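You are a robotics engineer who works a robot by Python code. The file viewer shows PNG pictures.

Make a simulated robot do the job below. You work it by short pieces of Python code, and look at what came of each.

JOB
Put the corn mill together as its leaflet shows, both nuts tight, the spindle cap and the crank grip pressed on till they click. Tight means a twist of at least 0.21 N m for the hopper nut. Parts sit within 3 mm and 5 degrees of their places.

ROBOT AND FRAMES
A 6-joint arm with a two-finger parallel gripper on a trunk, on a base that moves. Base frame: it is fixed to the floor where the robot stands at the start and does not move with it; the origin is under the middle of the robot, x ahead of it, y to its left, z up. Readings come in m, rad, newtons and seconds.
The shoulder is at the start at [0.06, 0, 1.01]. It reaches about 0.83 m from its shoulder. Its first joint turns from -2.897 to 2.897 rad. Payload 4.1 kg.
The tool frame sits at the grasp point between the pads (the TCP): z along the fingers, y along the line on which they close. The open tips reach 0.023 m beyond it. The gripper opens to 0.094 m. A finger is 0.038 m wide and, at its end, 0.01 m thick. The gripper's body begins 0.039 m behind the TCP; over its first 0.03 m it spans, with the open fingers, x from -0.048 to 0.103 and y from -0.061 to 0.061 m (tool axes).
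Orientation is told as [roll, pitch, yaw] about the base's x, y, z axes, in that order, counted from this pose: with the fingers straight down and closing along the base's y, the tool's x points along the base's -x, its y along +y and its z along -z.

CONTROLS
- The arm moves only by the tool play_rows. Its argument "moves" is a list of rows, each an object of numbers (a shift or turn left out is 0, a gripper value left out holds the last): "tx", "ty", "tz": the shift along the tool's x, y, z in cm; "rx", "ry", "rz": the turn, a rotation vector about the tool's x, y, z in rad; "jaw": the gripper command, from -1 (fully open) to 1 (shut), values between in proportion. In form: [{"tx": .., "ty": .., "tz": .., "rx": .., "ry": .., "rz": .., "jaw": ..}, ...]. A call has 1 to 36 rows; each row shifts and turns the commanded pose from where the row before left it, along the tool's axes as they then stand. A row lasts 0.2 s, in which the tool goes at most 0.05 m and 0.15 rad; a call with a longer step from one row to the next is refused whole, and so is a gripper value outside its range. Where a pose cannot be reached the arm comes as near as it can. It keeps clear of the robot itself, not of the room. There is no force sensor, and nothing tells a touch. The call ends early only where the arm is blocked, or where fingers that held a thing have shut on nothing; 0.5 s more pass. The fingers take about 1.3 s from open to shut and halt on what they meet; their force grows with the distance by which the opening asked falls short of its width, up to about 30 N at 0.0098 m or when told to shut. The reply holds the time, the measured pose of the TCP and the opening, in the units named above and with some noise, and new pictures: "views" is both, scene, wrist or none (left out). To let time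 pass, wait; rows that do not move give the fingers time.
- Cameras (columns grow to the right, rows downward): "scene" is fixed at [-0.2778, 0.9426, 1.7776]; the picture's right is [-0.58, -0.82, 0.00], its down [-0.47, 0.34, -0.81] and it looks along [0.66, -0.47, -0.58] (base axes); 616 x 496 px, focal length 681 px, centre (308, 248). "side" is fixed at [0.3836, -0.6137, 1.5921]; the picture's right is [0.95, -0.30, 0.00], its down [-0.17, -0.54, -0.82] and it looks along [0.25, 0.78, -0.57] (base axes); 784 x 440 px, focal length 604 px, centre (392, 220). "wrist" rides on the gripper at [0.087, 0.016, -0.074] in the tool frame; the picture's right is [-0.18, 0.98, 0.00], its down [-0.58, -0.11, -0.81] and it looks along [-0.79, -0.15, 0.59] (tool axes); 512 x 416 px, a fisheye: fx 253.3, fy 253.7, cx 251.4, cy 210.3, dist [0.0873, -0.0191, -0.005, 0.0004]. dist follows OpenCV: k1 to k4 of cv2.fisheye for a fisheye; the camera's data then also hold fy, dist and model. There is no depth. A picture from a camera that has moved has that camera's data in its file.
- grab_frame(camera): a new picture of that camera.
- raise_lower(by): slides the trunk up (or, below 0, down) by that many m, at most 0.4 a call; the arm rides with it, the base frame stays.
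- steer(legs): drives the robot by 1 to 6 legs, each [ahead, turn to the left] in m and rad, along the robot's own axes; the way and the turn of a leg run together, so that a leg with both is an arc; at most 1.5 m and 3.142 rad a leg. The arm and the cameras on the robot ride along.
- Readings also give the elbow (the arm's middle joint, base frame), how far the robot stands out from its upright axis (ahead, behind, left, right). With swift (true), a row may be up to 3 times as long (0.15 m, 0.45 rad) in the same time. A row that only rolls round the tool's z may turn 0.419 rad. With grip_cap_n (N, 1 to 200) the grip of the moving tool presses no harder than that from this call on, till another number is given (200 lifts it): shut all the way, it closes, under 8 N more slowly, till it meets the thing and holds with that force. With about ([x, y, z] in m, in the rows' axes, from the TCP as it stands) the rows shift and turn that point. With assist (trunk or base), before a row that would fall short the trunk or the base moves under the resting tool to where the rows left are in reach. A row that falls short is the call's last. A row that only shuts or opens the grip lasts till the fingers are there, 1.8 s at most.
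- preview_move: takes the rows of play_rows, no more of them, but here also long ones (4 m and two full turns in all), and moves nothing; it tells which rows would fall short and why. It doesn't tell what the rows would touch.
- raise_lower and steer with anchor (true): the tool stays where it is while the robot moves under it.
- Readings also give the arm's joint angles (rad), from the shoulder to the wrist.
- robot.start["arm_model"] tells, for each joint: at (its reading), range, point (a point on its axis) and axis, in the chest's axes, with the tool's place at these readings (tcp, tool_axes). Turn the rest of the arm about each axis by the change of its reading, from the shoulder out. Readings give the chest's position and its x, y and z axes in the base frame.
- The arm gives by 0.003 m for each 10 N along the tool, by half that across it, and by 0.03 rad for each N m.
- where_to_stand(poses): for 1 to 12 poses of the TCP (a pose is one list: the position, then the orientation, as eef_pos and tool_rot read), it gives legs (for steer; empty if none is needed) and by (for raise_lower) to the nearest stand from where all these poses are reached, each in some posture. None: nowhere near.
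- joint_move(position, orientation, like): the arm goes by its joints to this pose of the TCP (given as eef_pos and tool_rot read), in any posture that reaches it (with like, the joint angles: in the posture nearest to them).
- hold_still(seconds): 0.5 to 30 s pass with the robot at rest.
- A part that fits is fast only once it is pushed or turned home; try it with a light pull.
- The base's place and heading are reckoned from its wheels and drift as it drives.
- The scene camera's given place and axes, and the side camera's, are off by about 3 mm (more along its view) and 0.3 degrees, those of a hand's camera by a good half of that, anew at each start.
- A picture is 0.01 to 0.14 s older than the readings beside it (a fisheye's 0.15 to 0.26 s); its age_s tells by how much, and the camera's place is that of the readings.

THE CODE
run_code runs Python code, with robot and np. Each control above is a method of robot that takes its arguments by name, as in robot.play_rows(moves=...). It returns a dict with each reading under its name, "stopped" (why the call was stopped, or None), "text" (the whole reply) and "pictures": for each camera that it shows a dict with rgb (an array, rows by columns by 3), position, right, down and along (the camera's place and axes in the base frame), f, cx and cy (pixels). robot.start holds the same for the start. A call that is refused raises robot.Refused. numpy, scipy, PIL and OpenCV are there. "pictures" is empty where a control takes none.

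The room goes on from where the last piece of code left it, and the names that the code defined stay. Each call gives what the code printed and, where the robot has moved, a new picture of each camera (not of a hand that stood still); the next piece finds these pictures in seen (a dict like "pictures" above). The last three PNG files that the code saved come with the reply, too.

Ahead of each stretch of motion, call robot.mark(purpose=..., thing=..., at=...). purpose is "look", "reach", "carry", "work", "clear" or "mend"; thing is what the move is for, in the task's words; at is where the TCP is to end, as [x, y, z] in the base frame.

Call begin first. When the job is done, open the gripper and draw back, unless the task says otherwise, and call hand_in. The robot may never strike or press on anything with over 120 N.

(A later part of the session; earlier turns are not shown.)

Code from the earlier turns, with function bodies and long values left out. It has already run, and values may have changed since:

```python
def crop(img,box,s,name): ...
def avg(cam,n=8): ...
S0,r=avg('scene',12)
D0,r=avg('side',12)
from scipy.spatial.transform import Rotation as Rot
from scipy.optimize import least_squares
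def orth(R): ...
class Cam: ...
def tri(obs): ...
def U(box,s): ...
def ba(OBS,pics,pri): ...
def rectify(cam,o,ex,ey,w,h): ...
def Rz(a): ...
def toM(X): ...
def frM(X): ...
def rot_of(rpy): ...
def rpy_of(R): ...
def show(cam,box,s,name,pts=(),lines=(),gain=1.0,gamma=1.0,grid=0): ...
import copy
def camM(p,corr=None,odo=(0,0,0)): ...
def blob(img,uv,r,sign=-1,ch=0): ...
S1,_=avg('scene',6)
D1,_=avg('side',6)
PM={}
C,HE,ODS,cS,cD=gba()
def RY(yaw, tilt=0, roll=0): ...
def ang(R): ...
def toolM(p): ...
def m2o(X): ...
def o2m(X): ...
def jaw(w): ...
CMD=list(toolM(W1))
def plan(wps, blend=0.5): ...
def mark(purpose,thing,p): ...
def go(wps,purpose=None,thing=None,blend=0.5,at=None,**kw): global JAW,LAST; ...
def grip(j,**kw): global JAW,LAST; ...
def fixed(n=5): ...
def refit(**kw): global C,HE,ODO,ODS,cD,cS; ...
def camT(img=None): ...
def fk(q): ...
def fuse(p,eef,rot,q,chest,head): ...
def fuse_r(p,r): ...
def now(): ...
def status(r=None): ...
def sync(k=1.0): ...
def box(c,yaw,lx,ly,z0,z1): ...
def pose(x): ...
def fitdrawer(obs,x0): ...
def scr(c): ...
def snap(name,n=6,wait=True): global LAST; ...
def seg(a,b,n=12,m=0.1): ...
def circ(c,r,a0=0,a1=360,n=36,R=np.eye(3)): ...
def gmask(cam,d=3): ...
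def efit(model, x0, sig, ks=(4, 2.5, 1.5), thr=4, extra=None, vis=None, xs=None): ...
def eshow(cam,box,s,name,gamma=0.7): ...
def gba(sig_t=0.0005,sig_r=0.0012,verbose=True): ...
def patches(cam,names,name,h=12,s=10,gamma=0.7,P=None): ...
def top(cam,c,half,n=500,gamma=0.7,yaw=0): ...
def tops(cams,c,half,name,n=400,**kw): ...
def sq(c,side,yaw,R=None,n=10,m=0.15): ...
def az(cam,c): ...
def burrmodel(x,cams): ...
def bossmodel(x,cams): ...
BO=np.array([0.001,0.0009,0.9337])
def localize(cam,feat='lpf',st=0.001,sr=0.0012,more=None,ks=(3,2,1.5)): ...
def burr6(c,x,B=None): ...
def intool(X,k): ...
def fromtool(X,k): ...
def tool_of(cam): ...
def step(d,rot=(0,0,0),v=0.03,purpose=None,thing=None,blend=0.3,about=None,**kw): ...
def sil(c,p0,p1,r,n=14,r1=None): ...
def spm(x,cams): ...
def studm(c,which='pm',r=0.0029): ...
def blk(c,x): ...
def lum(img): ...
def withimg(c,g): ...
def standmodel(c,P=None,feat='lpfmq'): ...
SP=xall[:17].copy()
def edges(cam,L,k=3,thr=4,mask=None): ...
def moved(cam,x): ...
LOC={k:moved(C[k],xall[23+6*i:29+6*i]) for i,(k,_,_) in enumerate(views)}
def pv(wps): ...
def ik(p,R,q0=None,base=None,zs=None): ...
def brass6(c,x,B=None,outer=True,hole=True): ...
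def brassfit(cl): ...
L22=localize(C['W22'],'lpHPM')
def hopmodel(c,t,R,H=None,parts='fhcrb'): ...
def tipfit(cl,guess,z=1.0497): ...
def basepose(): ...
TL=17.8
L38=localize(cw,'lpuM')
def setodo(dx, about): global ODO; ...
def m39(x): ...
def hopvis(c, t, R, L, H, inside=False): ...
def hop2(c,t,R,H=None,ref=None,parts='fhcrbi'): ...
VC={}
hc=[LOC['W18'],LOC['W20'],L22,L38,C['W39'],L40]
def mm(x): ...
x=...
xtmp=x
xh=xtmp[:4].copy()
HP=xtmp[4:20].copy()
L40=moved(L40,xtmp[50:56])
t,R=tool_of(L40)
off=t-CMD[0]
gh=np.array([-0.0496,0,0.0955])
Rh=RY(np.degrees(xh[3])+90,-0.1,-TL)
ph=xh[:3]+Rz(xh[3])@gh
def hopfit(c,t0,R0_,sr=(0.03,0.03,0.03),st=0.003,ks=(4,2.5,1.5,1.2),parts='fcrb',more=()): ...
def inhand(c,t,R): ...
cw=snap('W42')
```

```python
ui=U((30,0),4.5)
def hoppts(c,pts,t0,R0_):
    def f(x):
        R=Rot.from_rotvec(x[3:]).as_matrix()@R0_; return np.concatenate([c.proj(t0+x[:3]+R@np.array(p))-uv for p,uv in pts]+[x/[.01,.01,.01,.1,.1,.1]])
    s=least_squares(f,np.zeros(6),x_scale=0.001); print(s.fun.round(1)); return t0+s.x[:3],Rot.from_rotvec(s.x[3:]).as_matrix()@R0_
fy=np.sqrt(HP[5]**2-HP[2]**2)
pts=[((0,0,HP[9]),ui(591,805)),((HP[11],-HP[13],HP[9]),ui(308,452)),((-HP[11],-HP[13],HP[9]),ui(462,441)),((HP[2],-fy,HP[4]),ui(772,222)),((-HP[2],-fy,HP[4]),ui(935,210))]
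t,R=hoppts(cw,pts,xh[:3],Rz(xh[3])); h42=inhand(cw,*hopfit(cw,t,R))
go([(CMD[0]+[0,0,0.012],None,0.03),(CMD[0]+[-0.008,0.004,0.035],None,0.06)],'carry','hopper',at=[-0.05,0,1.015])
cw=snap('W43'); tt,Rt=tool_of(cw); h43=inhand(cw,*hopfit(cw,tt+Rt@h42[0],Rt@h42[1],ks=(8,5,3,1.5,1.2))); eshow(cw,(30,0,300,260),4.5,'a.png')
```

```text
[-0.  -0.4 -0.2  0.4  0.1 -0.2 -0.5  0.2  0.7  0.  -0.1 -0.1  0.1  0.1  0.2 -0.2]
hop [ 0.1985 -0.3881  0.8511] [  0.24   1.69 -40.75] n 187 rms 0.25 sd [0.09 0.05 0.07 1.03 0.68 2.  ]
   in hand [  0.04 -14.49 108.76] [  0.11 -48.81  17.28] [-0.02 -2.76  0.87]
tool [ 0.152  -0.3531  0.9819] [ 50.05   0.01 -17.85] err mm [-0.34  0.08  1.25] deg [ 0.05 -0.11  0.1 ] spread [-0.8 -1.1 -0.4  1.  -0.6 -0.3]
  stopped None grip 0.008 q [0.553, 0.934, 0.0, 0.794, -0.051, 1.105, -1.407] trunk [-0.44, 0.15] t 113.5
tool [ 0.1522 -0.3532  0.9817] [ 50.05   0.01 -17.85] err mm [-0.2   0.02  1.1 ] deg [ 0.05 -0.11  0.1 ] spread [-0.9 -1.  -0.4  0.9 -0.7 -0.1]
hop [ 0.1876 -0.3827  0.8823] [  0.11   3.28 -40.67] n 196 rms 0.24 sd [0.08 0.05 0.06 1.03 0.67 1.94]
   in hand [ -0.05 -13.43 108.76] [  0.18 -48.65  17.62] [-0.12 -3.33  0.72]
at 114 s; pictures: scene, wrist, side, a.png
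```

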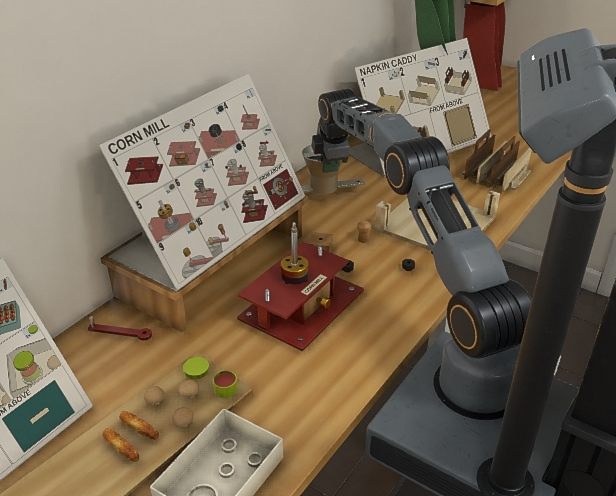

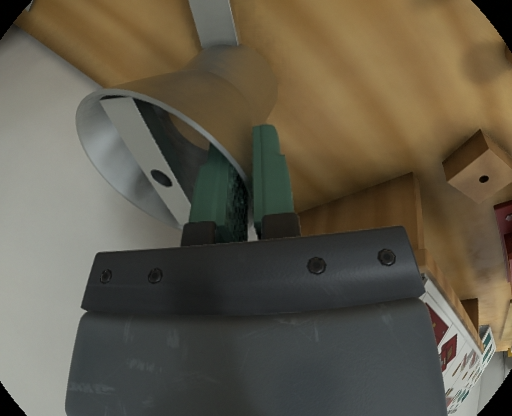

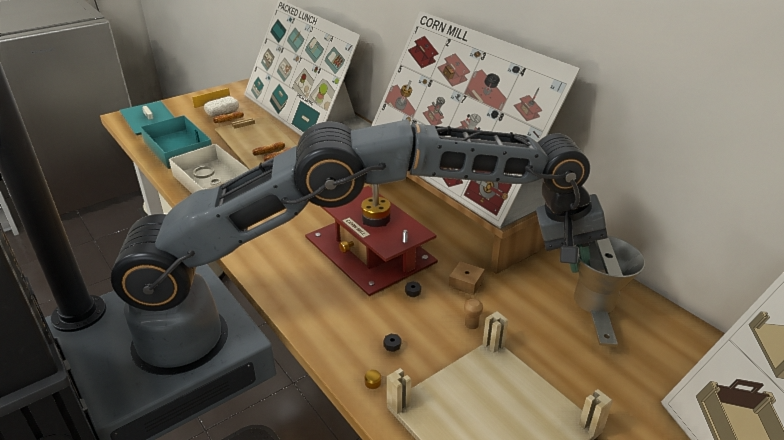

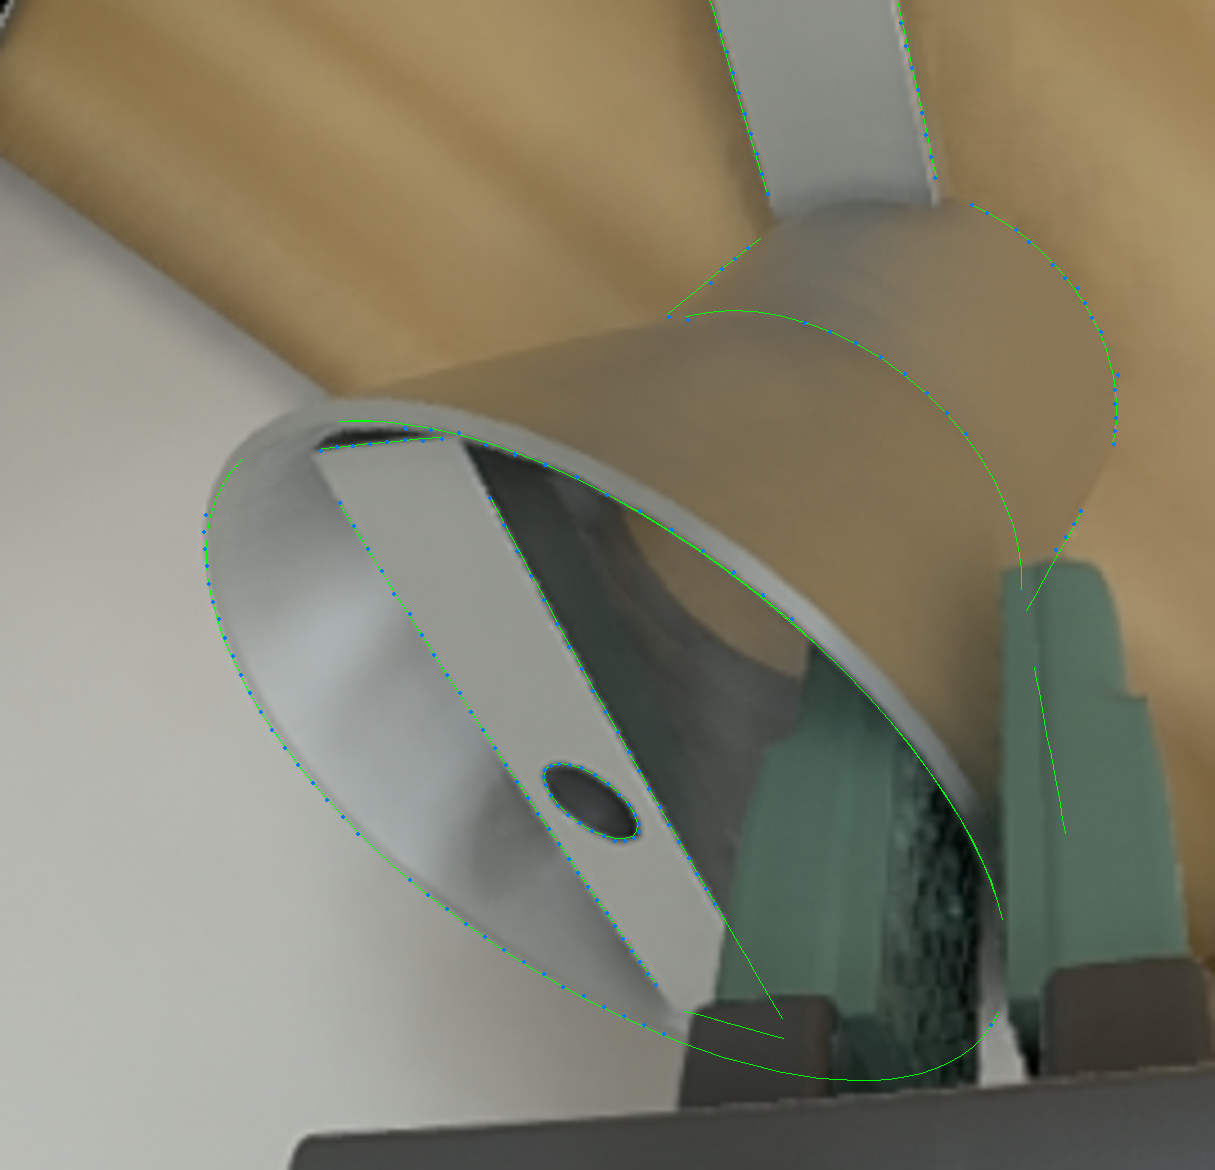

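```python
def hp(t,yaw,h=None):
    h=h or h43; Rt=Rz(np.radians(yaw))@h[1].T; return np.array(t)-Rt@h[0],Rt
y0=np.degrees(SP[10])
go([(*hp([0.13,-0.375,0.96],-35),0.12),(*hp([0.03,-0.33,1.04],-12),0.15),(*hp([0.0,-0.2,1.068],y0),0.16),(*hp([BO[0],BO[1],1.068],y0),0.16),(*hp([BO[0],BO[1],1.058],y0),0.03),(*hp([BO[0],BO[1],0.968],y0),0.08)],'carry','hopper',at=[-0.05,0,1.015])
cw=snap('W44'); cs,cd=fixed(5)
show(cw,(0,0,512,300),2.5,'a.png',gamma=0.7,lines=[L for _,L in standmodel(cw,None,'lpuPM')])
tt,Rt=tool_of(cw); h44=inhand(cw,*hopfit(cw,tt+Rt@h43[0],Rt@h43[1],ks=(5,3,1.5,1.2)))
```

```text
tool [-0.0504  0.0007  1.0641] [ 90.7   -0.11 -21.21] err mm [ 0.3   0.37 -0.47] deg [ 0.03 -0.08 -0.19] spread [-1.3 -2.5  0.4  0.6 -2.1  0.7]
  stopped None grip 0.008 q [0.007, -0.209, 0.0, 2.168, 0.003, 0.813, -1.588] trunk [-0.44, 0.15] t 120.1
tool [-0.0505  0.0007  1.0644] [ 90.7   -0.15 -21.2 ] err mm [ 0.21  0.42 -0.16] deg [-0.01 -0.07 -0.18] spread [-1.3 -2.5  0.4  1.  -2.   1.1]
hop [0.0011 0.0015 0.9677] [0.15 0.21 0.34] n 201 rms 0.28 sd [0.09 0.06 0.06 1.04 0.89 2.16]
   in hand [ -0.4  -13.16 108.86] [  0.11 -48.83  17.9 ] [-0.29 -3.61  0.37]
at 121 s; pictures: scene, wrist, side, a.png
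```

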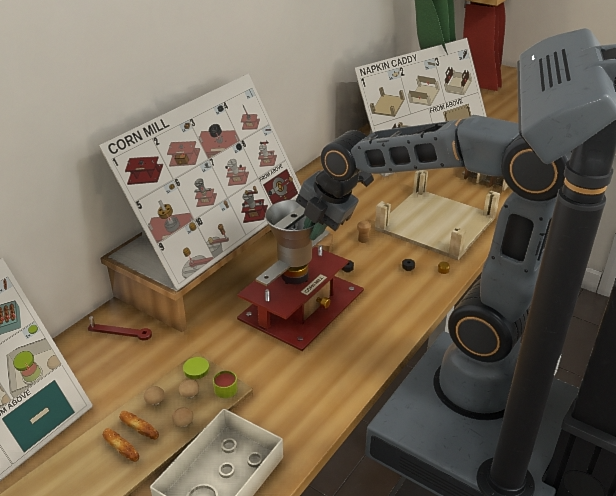

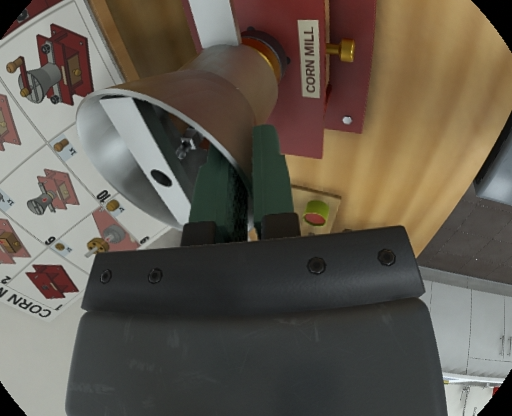

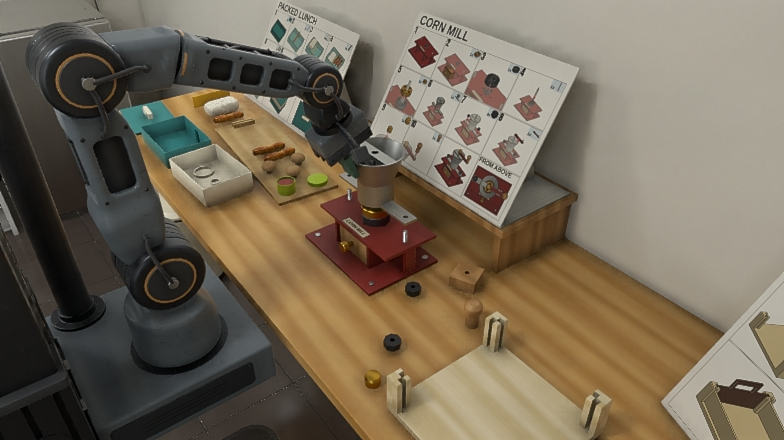

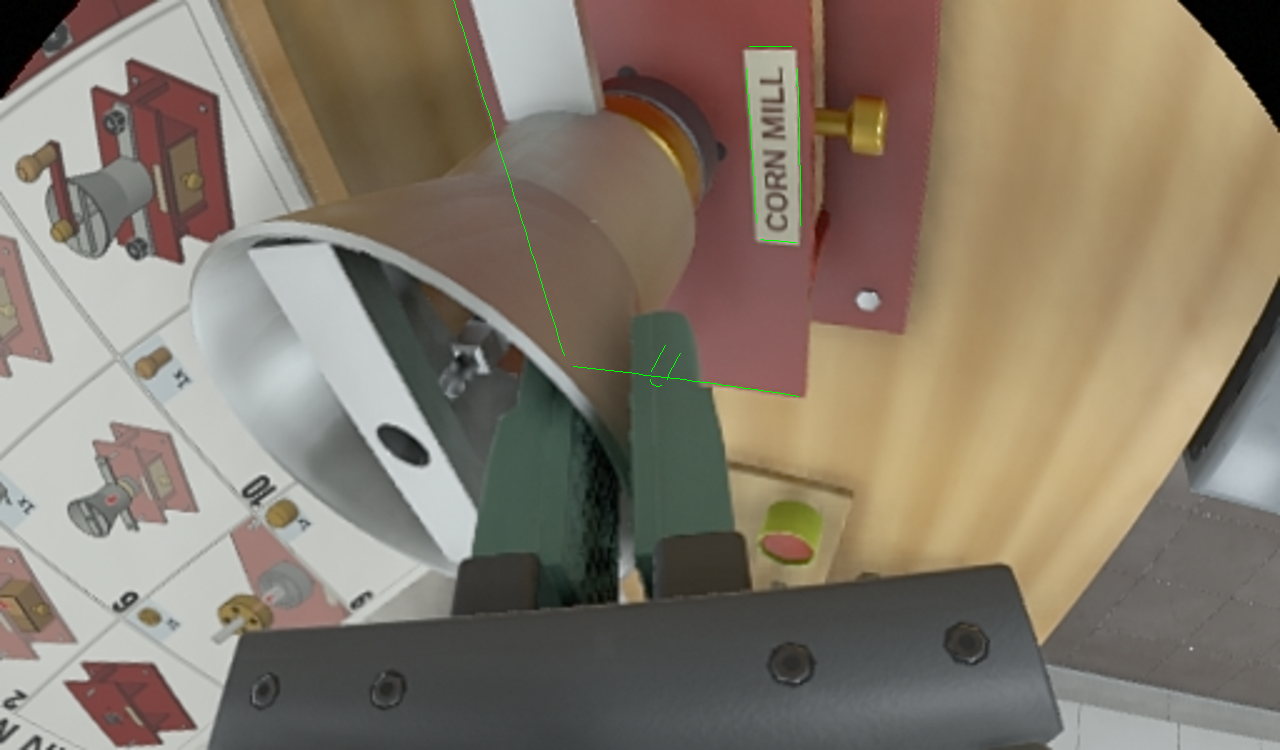

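```python
def standvis(c,c0,t,R,feat):
    o=[]
    for (_,L) in standmodel(c0,None,feat):
        v=hopvis(c0,t,R,L,HP)
        p=(L-t)@R; q=R.T@(c0.t-t); s=(0.003-p[:,2])/(q[2]-p[:,2]); X=p+(q-p)*s[:,None]; v&=~((s>0)&(abs(X[:,0])<0.018)&(abs(X[:,1])<0.111))
        if v.sum()>3: o.append((c,L[v]))
    return o
def basem(c,x=None):
    A=Rz(SP[10]); T=lambda x,y,z:np.array([BO[0],BO[1],0])+A@[x,y,z]
    return [(c,circ(T(-0.0803,0.095,0.8597),0.0052,n=18))]
def loc2(cam,t,R,feat='lp',st=0.0015,sr=0.001):
    Ls=[L for _,L in standvis(cam,cam,t,R,feat)]
    x=efit(lambda x:(lambda c:[(c,L) for L in Ls])(moved(cam,x)),np.zeros(6),[st]*3+[sr]*3,ks=(3,2,1.5)); print('loc',(x*1000).round(2),'n',efit.info['n'],'rms',round(efit.info['rms'],2),(efit.info['sd']*1000).round(2)); return moved(cam,x)
# refine fixed cameras on the bare stand
FX={}
for k,im in (('S',S1),('D',D1)):
    c=copy.copy(C[k]); c.__dict__.pop('sm3',None); c.img=im['rgb']
    x=efit(lambda x:standmodel(moved(c,x),None,'lpfmbBPM'),np.zeros(6),[.001]*3+[.001]*3,ks=(1.5,1.2,1.0)); print(k,(x*1000).round(2),efit.info['rms']); FX[k]=x; 
    print((moved(c,x).proj(BO)-c.proj(BO)))
_cS,_cD=cS.copy(),cD.copy()
def fixed(n=5):
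    s,_=avg('scene',n); d,_=avg('side',n); return moved(camM(dict(S0,rgb=s['rgb']),_cS),FX['S']),moved(camM(dict(D0,rgb=d['rgb']),_cD),FX['D'])
cs,cd=fixed(6)
def stud(s,z): return np.array([BO[0],BO[1],z])+Rz(SP[10])@[0,s*SP[12],0]
def hopcheck(cw,h):
    tt,Rt=tool_of(cw); cl=loc2(cw,tt+Rt@h[0],Rt@h[1]); tt,Rt=tool_of(cl); t,R=hopfit(cl,tt+Rt@h[0],Rt@h[1],ks=(4,2.5,1.5,1.2)); h=inhand(cl,t,R)
    for s in (1,-1): print('  hole',s,((t+R@[0,s*HP[0],0]-stud(s,SP[13]))*1000).round(2))
    print('  bridge',((t+R@[0,0,0.09]-[BO[0],BO[1],1.0295])*1000).round(2)); return cl,t,R,h
def fixshow(cs,cd,t,R):
    ln=[circ(t+R@[0,s*HP[0],HP[4]],HP[1]) for s in (1,-1)]+[circ(t+R@[0,0,HP[9]],HP[10])]+[(circ(stud(s,SP[13]),0.003),1) for s in (1,-1)]
    show(cs,(250,195,335,310),10,'b.png',gamma=0.8,lines=ln); show(cd,(335,135,425,250),10,'c.png',gamma=0.8,lines=ln)
cl,t,R,h44=hopcheck(cw,h44)
for c_,s in ((cs,1),(cd,-1)):
    X=t+R@[0,s*HP[0],HP[4]]; uv=blob(c_.img,c_.proj(X),3,-1,3); print('foot',s,(uv-c_.proj(X)).round(2),((c_.onz(uv,X[2])-X)*1000).round(2))
    X=t+R@[0,0,HP[9]]; uv=blob(c_.img,c_.proj(X),3.5,-1,3); print('bridge',(uv-c_.proj(X)).round(2))
show(cl,(150,115,220,195),12,'a.png',gamma=0.6,lines=[circ([BO[0],BO[1],1.0495],0.002)]+[(L,1) for L in sq([BO[0],BO[1],1.0375],0.008,0,m=0)])
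fixshow(cs,cd,t,R)
```

```text
S [-0.13 -0.37 -0.21 -0.54  0.48  0.91] 0.1836249294780899
[0.0439 0.085 ]
D [ 0.15  0.03  0.14 -0.04 -0.11  0.26] 0.17402500149185263
[0.0375 0.1112]
loc [-0.09 -0.89 -0.61  0.37  0.42  0.32] n 81 rms 0.18 [0.22 0.24 0.31 0.93 0.96 0.95]
hop [0.0009 0.0006 0.9671] [0.11 0.26 0.28] n 201 rms 0.28 sd [0.09 0.06 0.06 1.02 0.88 2.12]
   in hand [ -0.32 -13.15 108.88] [  0.08 -48.86  17.93] [-0.22 -3.64  0.45]
  hole 1 [-0.25 -0.09 25.26]
  hole -1 [ 0.11 -0.49 24.9 ]
  bridge [ 0.34 -0.46 27.57]
foot 1 [-0.29 -0.36] [ 1.16 -0.58  0.  ]
bridge [-0.03 -0.24]
foot -1 [-0.02 -0.24] [0.44 0.63 0.  ]
bridge [-0.02 -0.27]
at 121 s; pictures: a.png, b.png, c.png
```

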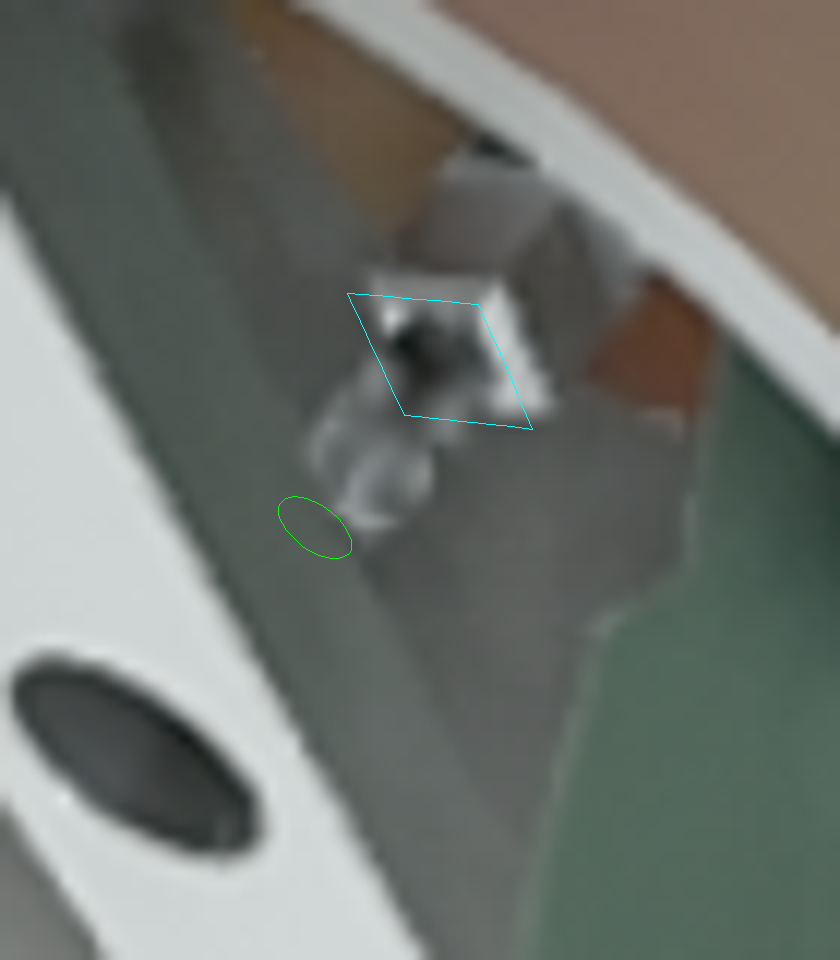

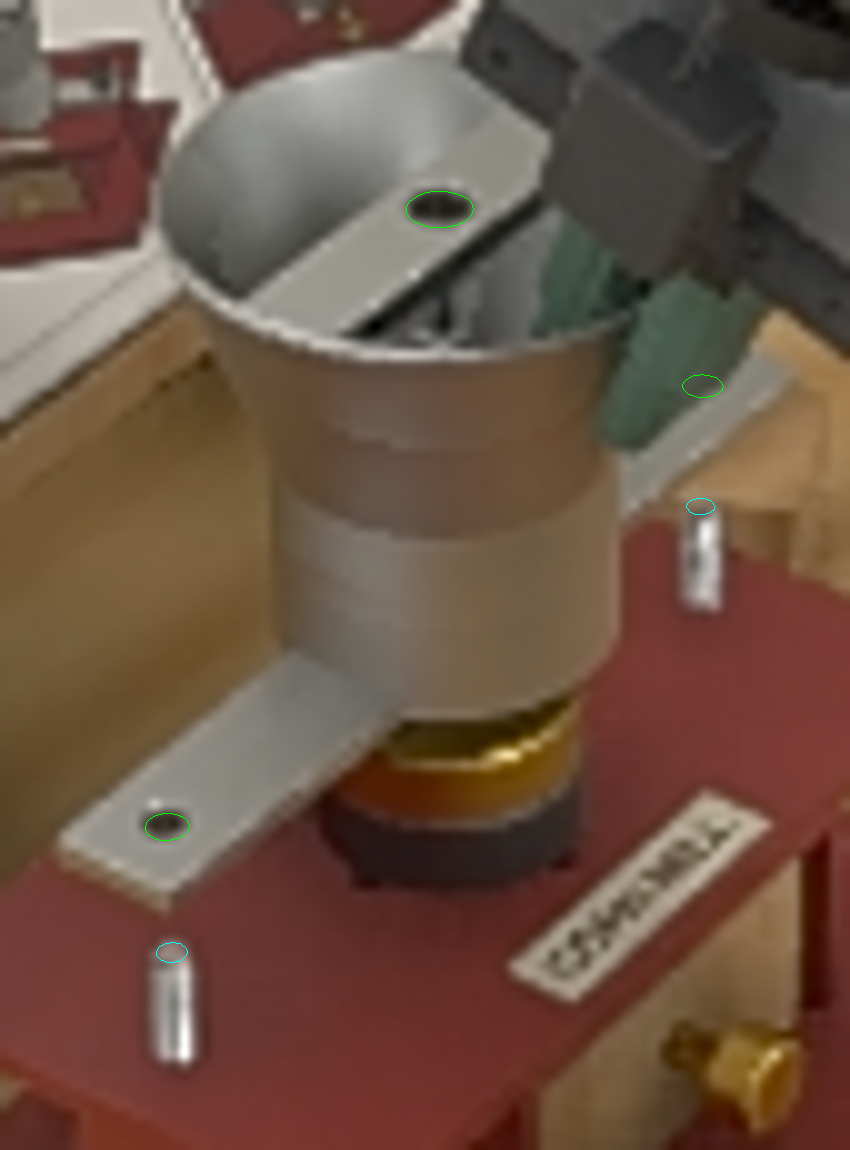

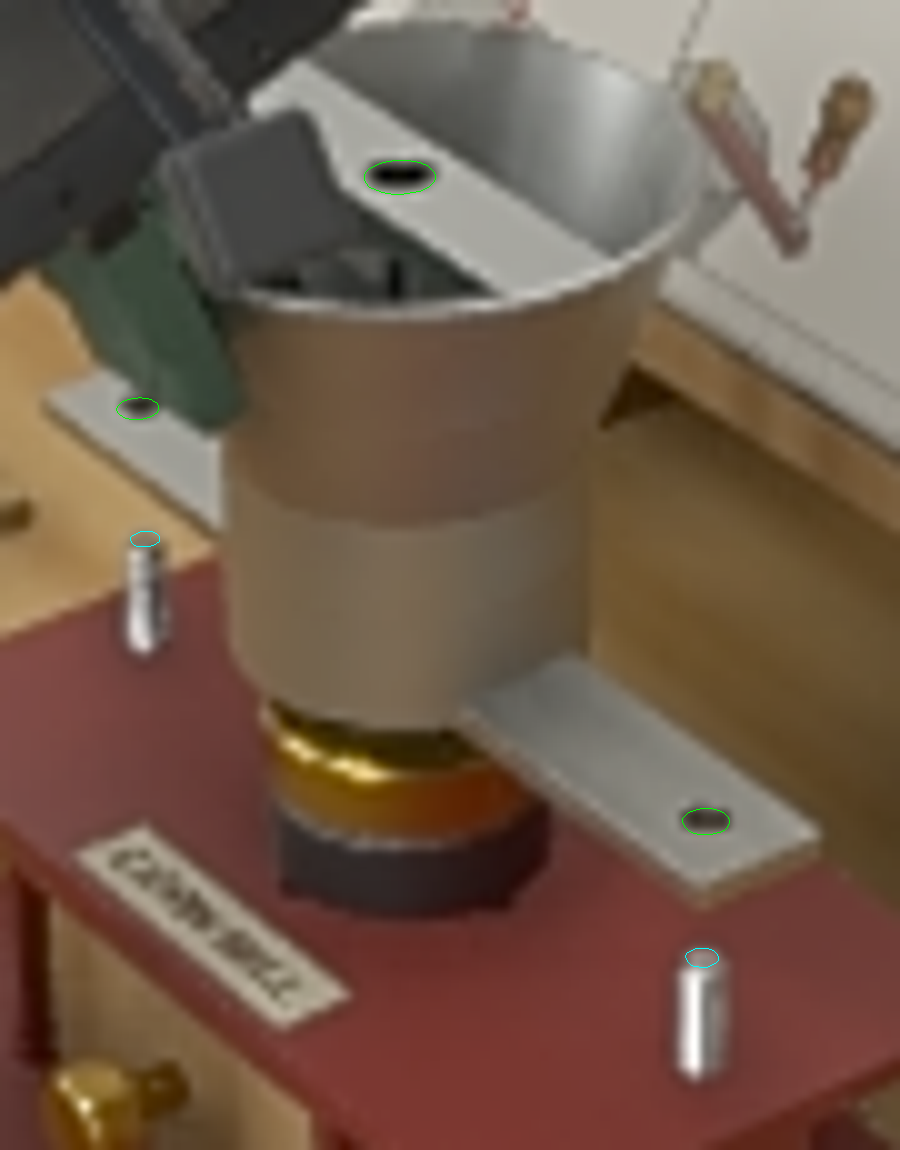

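```python
tt,Rt=tool_of(cl)
step([-0.0001,0.0003,-0.0238],(-0.08,-0.22,-0.05),0.025,about=t-tt)
cw=snap('W45'); cs,cd=fixed(6); cl,t,R,h45=hopcheck(cw,h44)
def fixres():
    for c_,s in ((cs,1),(cd,-1),(cd,1)):
        X=t+R@[0,s*HP[0],HP[4]]; uv=blob(c_.img,c_.proj(X),3,-1,3); print('foot',s,(uv-c_.proj(X)).round(2))
fixres()
show(cl,(130,145,200,215),12,'a.png',gamma=0.6,lines=[circ([BO[0],BO[1],1.049],0.002)]+[(L,1) for L in sq([BO[0],BO[1],1.0365],0.008,0,m=0)])
fixshow(cs,cd,t,R)
```

```text
tool [-0.0514  0.0012  1.04  ] [ 90.82  -0.29 -21.51] err mm [-0.25  0.45 -0.57] deg [-0.07 -0.16 -0.02] spread [ 0.4 -0.  -0.6  1.4  0.5  1.3]
  stopped None grip 0.008 q [0.0, -0.187, 0.0, 2.222, -0.002, 0.731, -1.58] trunk [-0.44, 0.15] t 122.2
tool [-0.0514  0.0012  1.0401] [ 90.75  -0.27 -21.58] err mm [-0.21  0.45 -0.49] deg [-0.05 -0.24 -0.08] spread [ 0.4 -0.  -0.6  1.6  0.5  1.3]
loc [ 0.56  0.01 -0.24  0.53  0.47  0.07] n 80 rms 0.17 [0.2  0.22 0.28 0.91 0.95 0.94]
hop [0.0015 0.0017 0.9435] [-0.07 -0.2   0.21] n 211 rms 0.27 sd [0.08 0.05 0.06 0.83 0.83 2.03]
   in hand [ -0.17 -13.24 108.92] [  0.11 -48.83  17.93] [-0.15 -3.56  0.55]
  hole 1 [0.38 1.01 1.35]
  hole -1 [0.52 0.61 1.59]
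  bridge [0.14 0.93 3.97]
foot 1 [-0.6  -0.33]
foot -1 [-0.03 -0.19]
foot 1 [ 2.86 -3.84]
at 123 s; pictures: scene, wrist, side, a.png, b.png, c.png
```

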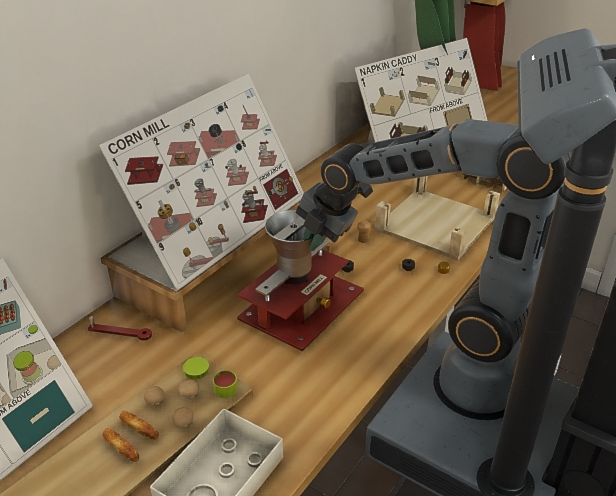

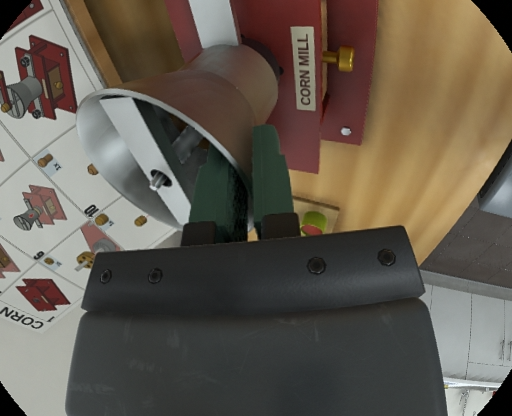

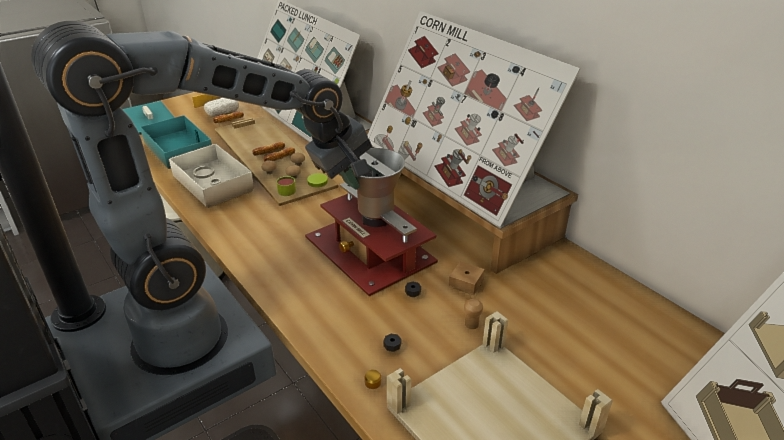

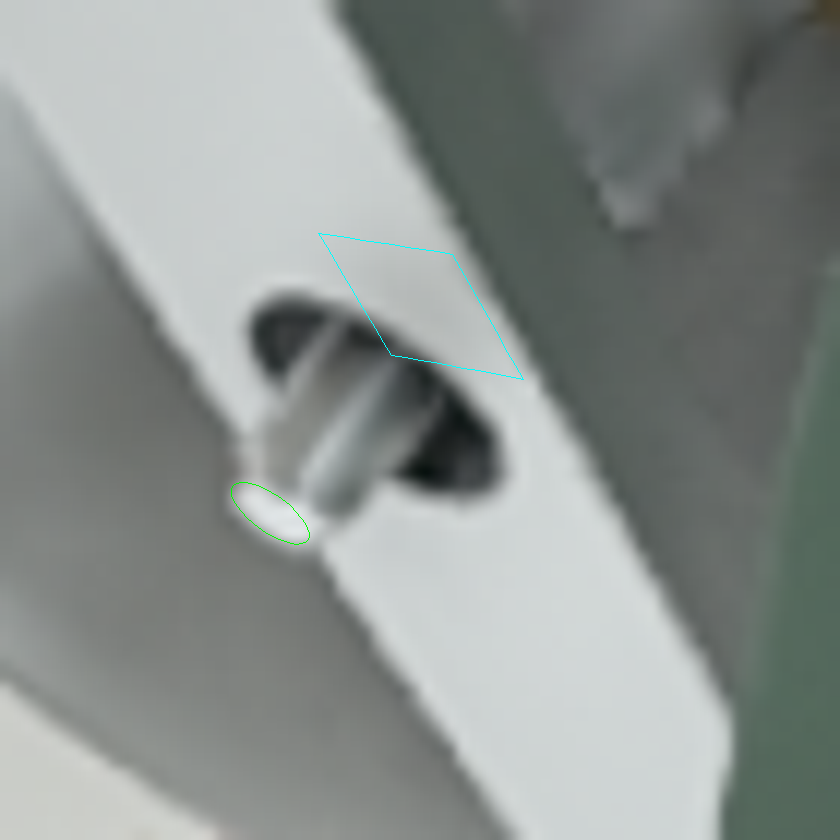

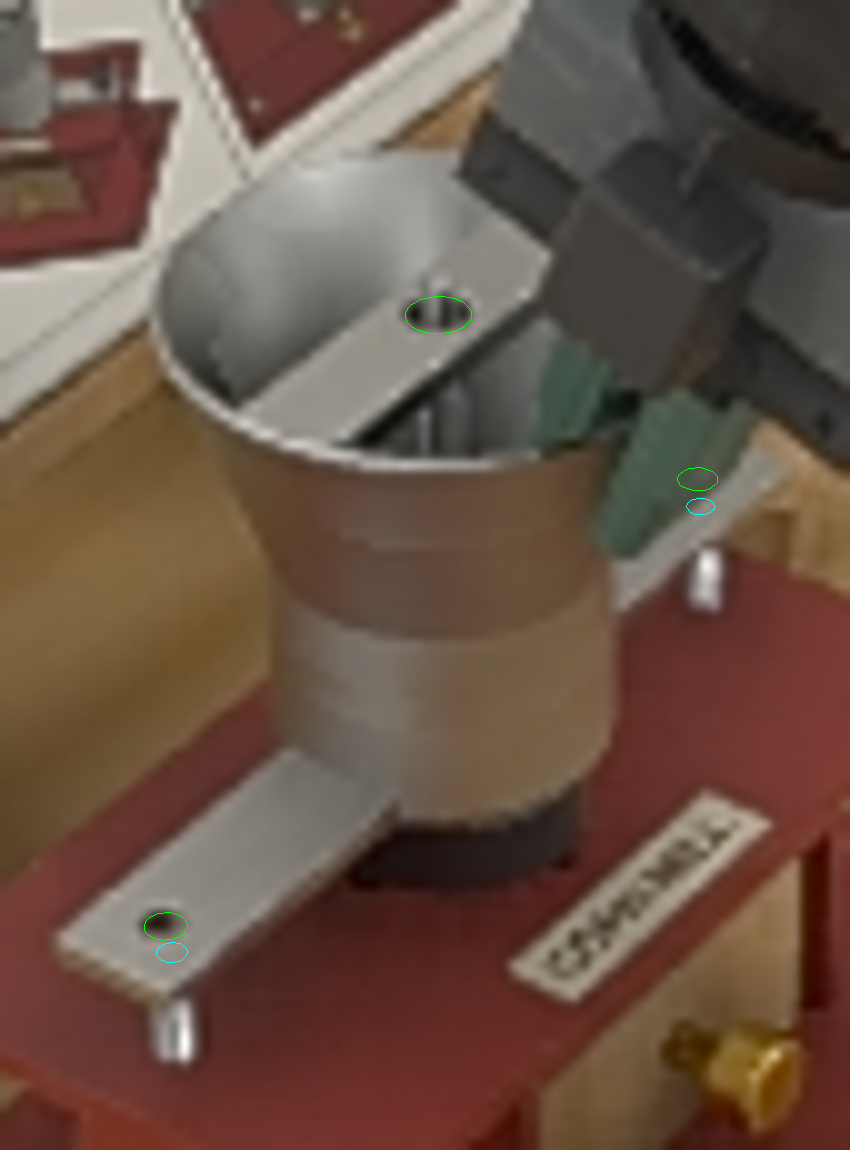

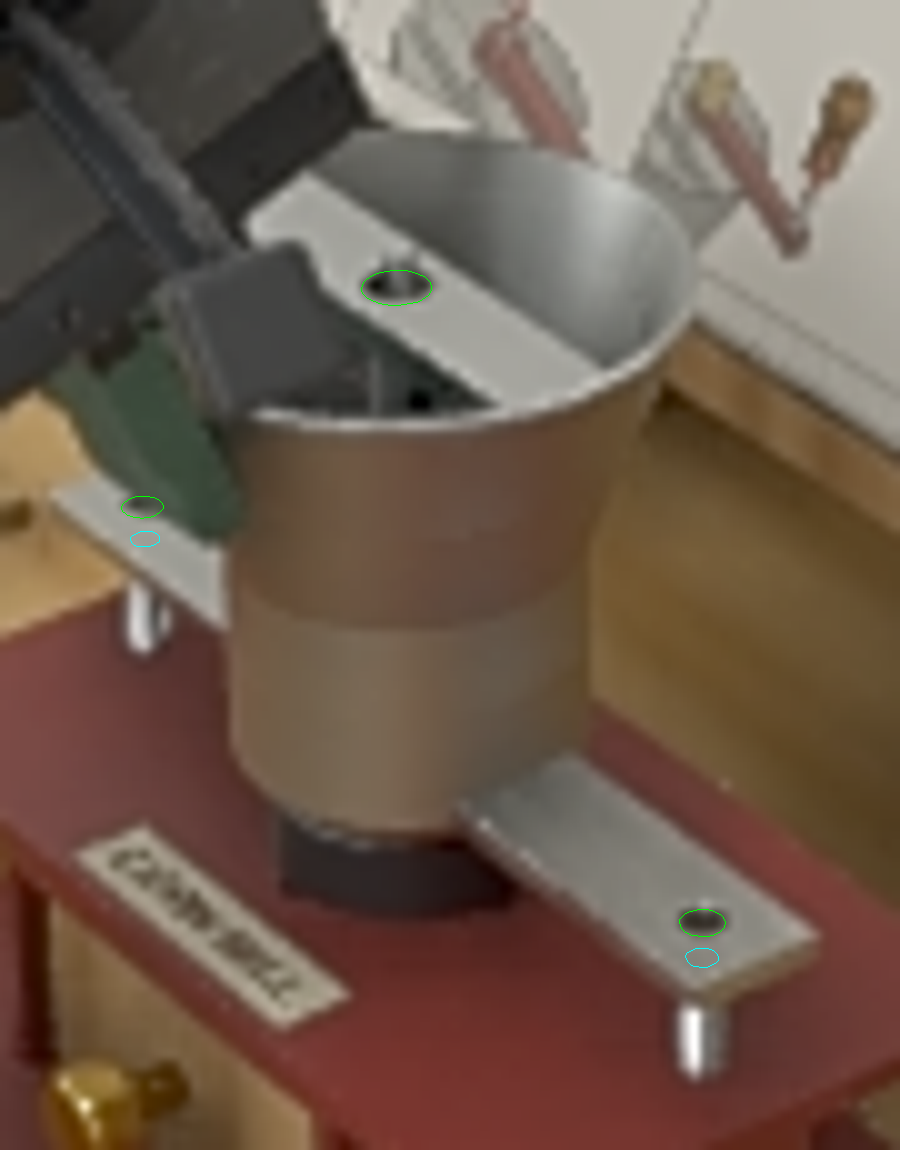

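```python
go([(CMD[0]+[-0.0005,-0.0008,-0.001],None,0.008),(CMD[0]+[-0.0005,-0.0008,-0.0047],None,0.01)],blend=0.3)
cw=snap('W46'); cl,t,R,h46=hopcheck(cw,h45)
```

```text
tool [-0.0515  0.0001  1.0353] [ 90.82  -0.29 -21.52] err mm [ 0.16  0.11 -0.65] deg [-0.07 -0.18 -0.01] spread [-3.   0.8 -1.1 -0.2  0.7 -0.3]
  stopped None grip 0.008 q [0.003, -0.182, 0.0, 2.236, 0.0, 0.712, -1.585] trunk [-0.44, 0.15] t 124.1
tool [-0.0516  0.0001  1.0353] [ 90.82  -0.29 -21.52] err mm [ 0.09  0.13 -0.64] deg [-0.07 -0.18 -0.01] spread [-3.   0.8 -1.  -0.1  0.7 -0.3]
loc [ 0.28  0.2  -0.88  0.39  0.45  0.03] n 80 rms 0.16 [0.19 0.21 0.26 0.91 0.94 0.93]
hop [0.0009 0.0007 0.938 ] [-0.11 -0.18  0.29] n 198 rms 0.28 sd [0.09 0.05 0.07 0.82 0.86 2.03]
   in hand [ -0.12 -13.26 108.89] [  0.16 -48.79  17.87] [-0.14 -3.52  0.54]
  hole 1 [-0.31  0.04 -4.21]
  hole -1 [ 0.08 -0.36 -3.87]
  bridge [-0.39  0.   -1.54]
at 125 s; pictures: scene, wrist, side
```

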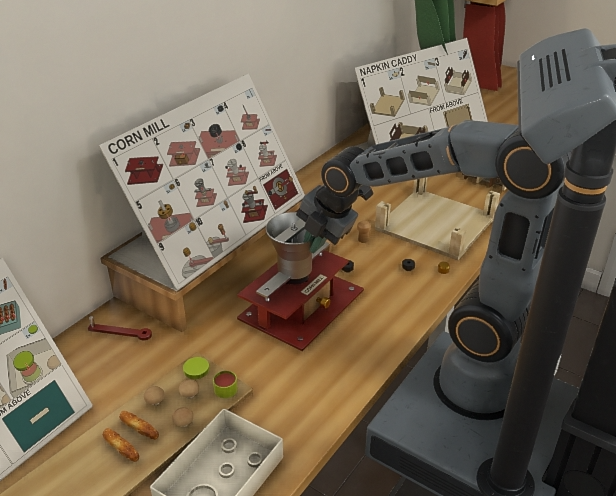

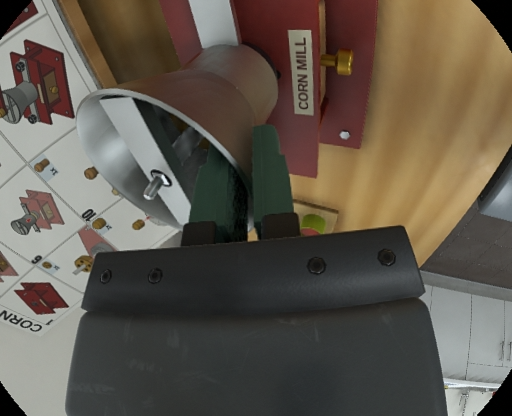

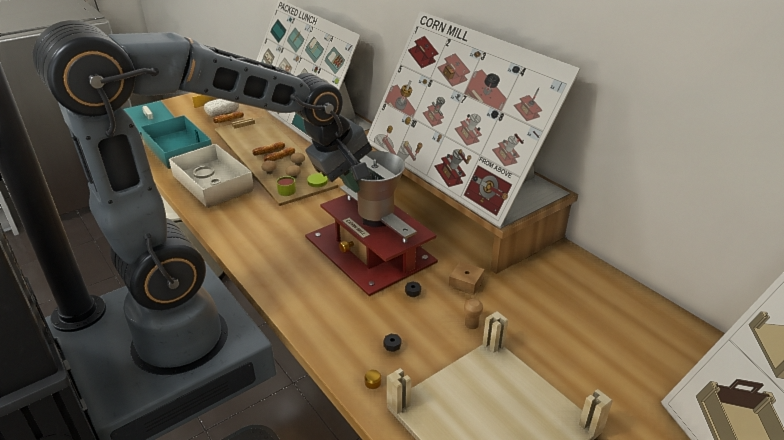

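```python
go([(CMD[0]+[0.0001,0,-0.004],None,0.012),(CMD[0]+[0.0001,0,-0.021],None,0.025)],blend=0.3)
cw=snap('W47'); cs,cd=fixed(5); cl,t,R,h47=hopcheck(cw,h46); fixshow(cs,cd,t,R)
tops([C['W10'],C['W8c']],PM['nutA'],0.025,'a.png',n=450)
```

```text
tool [-0.0516  0.0003  1.0148] [ 90.82  -0.22 -21.51] err mm [-0.03  0.3  -0.08] deg [ 0.01 -0.16 -0.02] spread [-0.9  0.  -0.9  0.3 -0.2  0.2]
  stopped None grip 0.008 q [0.005, -0.154, 0.0, 2.274, 0.003, 0.646, -1.588] trunk [-0.44, 0.15] t 126.4
tool [-0.0514  0.0003  1.015 ] [ 90.86  -0.22 -21.55] err mm [0.24 0.34 0.11] deg [ 0.01 -0.2   0.03] spread [-0.9  0.  -0.9  0.9 -0.1  1. ]
loc [ 0.01 -0.26 -0.78  0.22  0.34  0.01] n 79 rms 0.15 [0.17 0.19 0.25 0.89 0.93 0.92]
hop [0.001  0.0007 0.9177] [-0.01 -0.22  0.36] n 190 rms 0.27 sd [0.09 0.05 0.07 0.87 0.86 2.06]
   in hand [ -0.22 -13.34 109.02] [  0.11 -48.85  18.  ] [-0.18 -3.51  0.51]
  hole 1 [ -0.26   0.02 -24.29]
  hole -1 [  0.35  -0.38 -24.27]
  bridge [ -0.3   -0.17 -21.78]
at 127 s; pictures: scene, wrist, side, b.png, c.png, a.png
```

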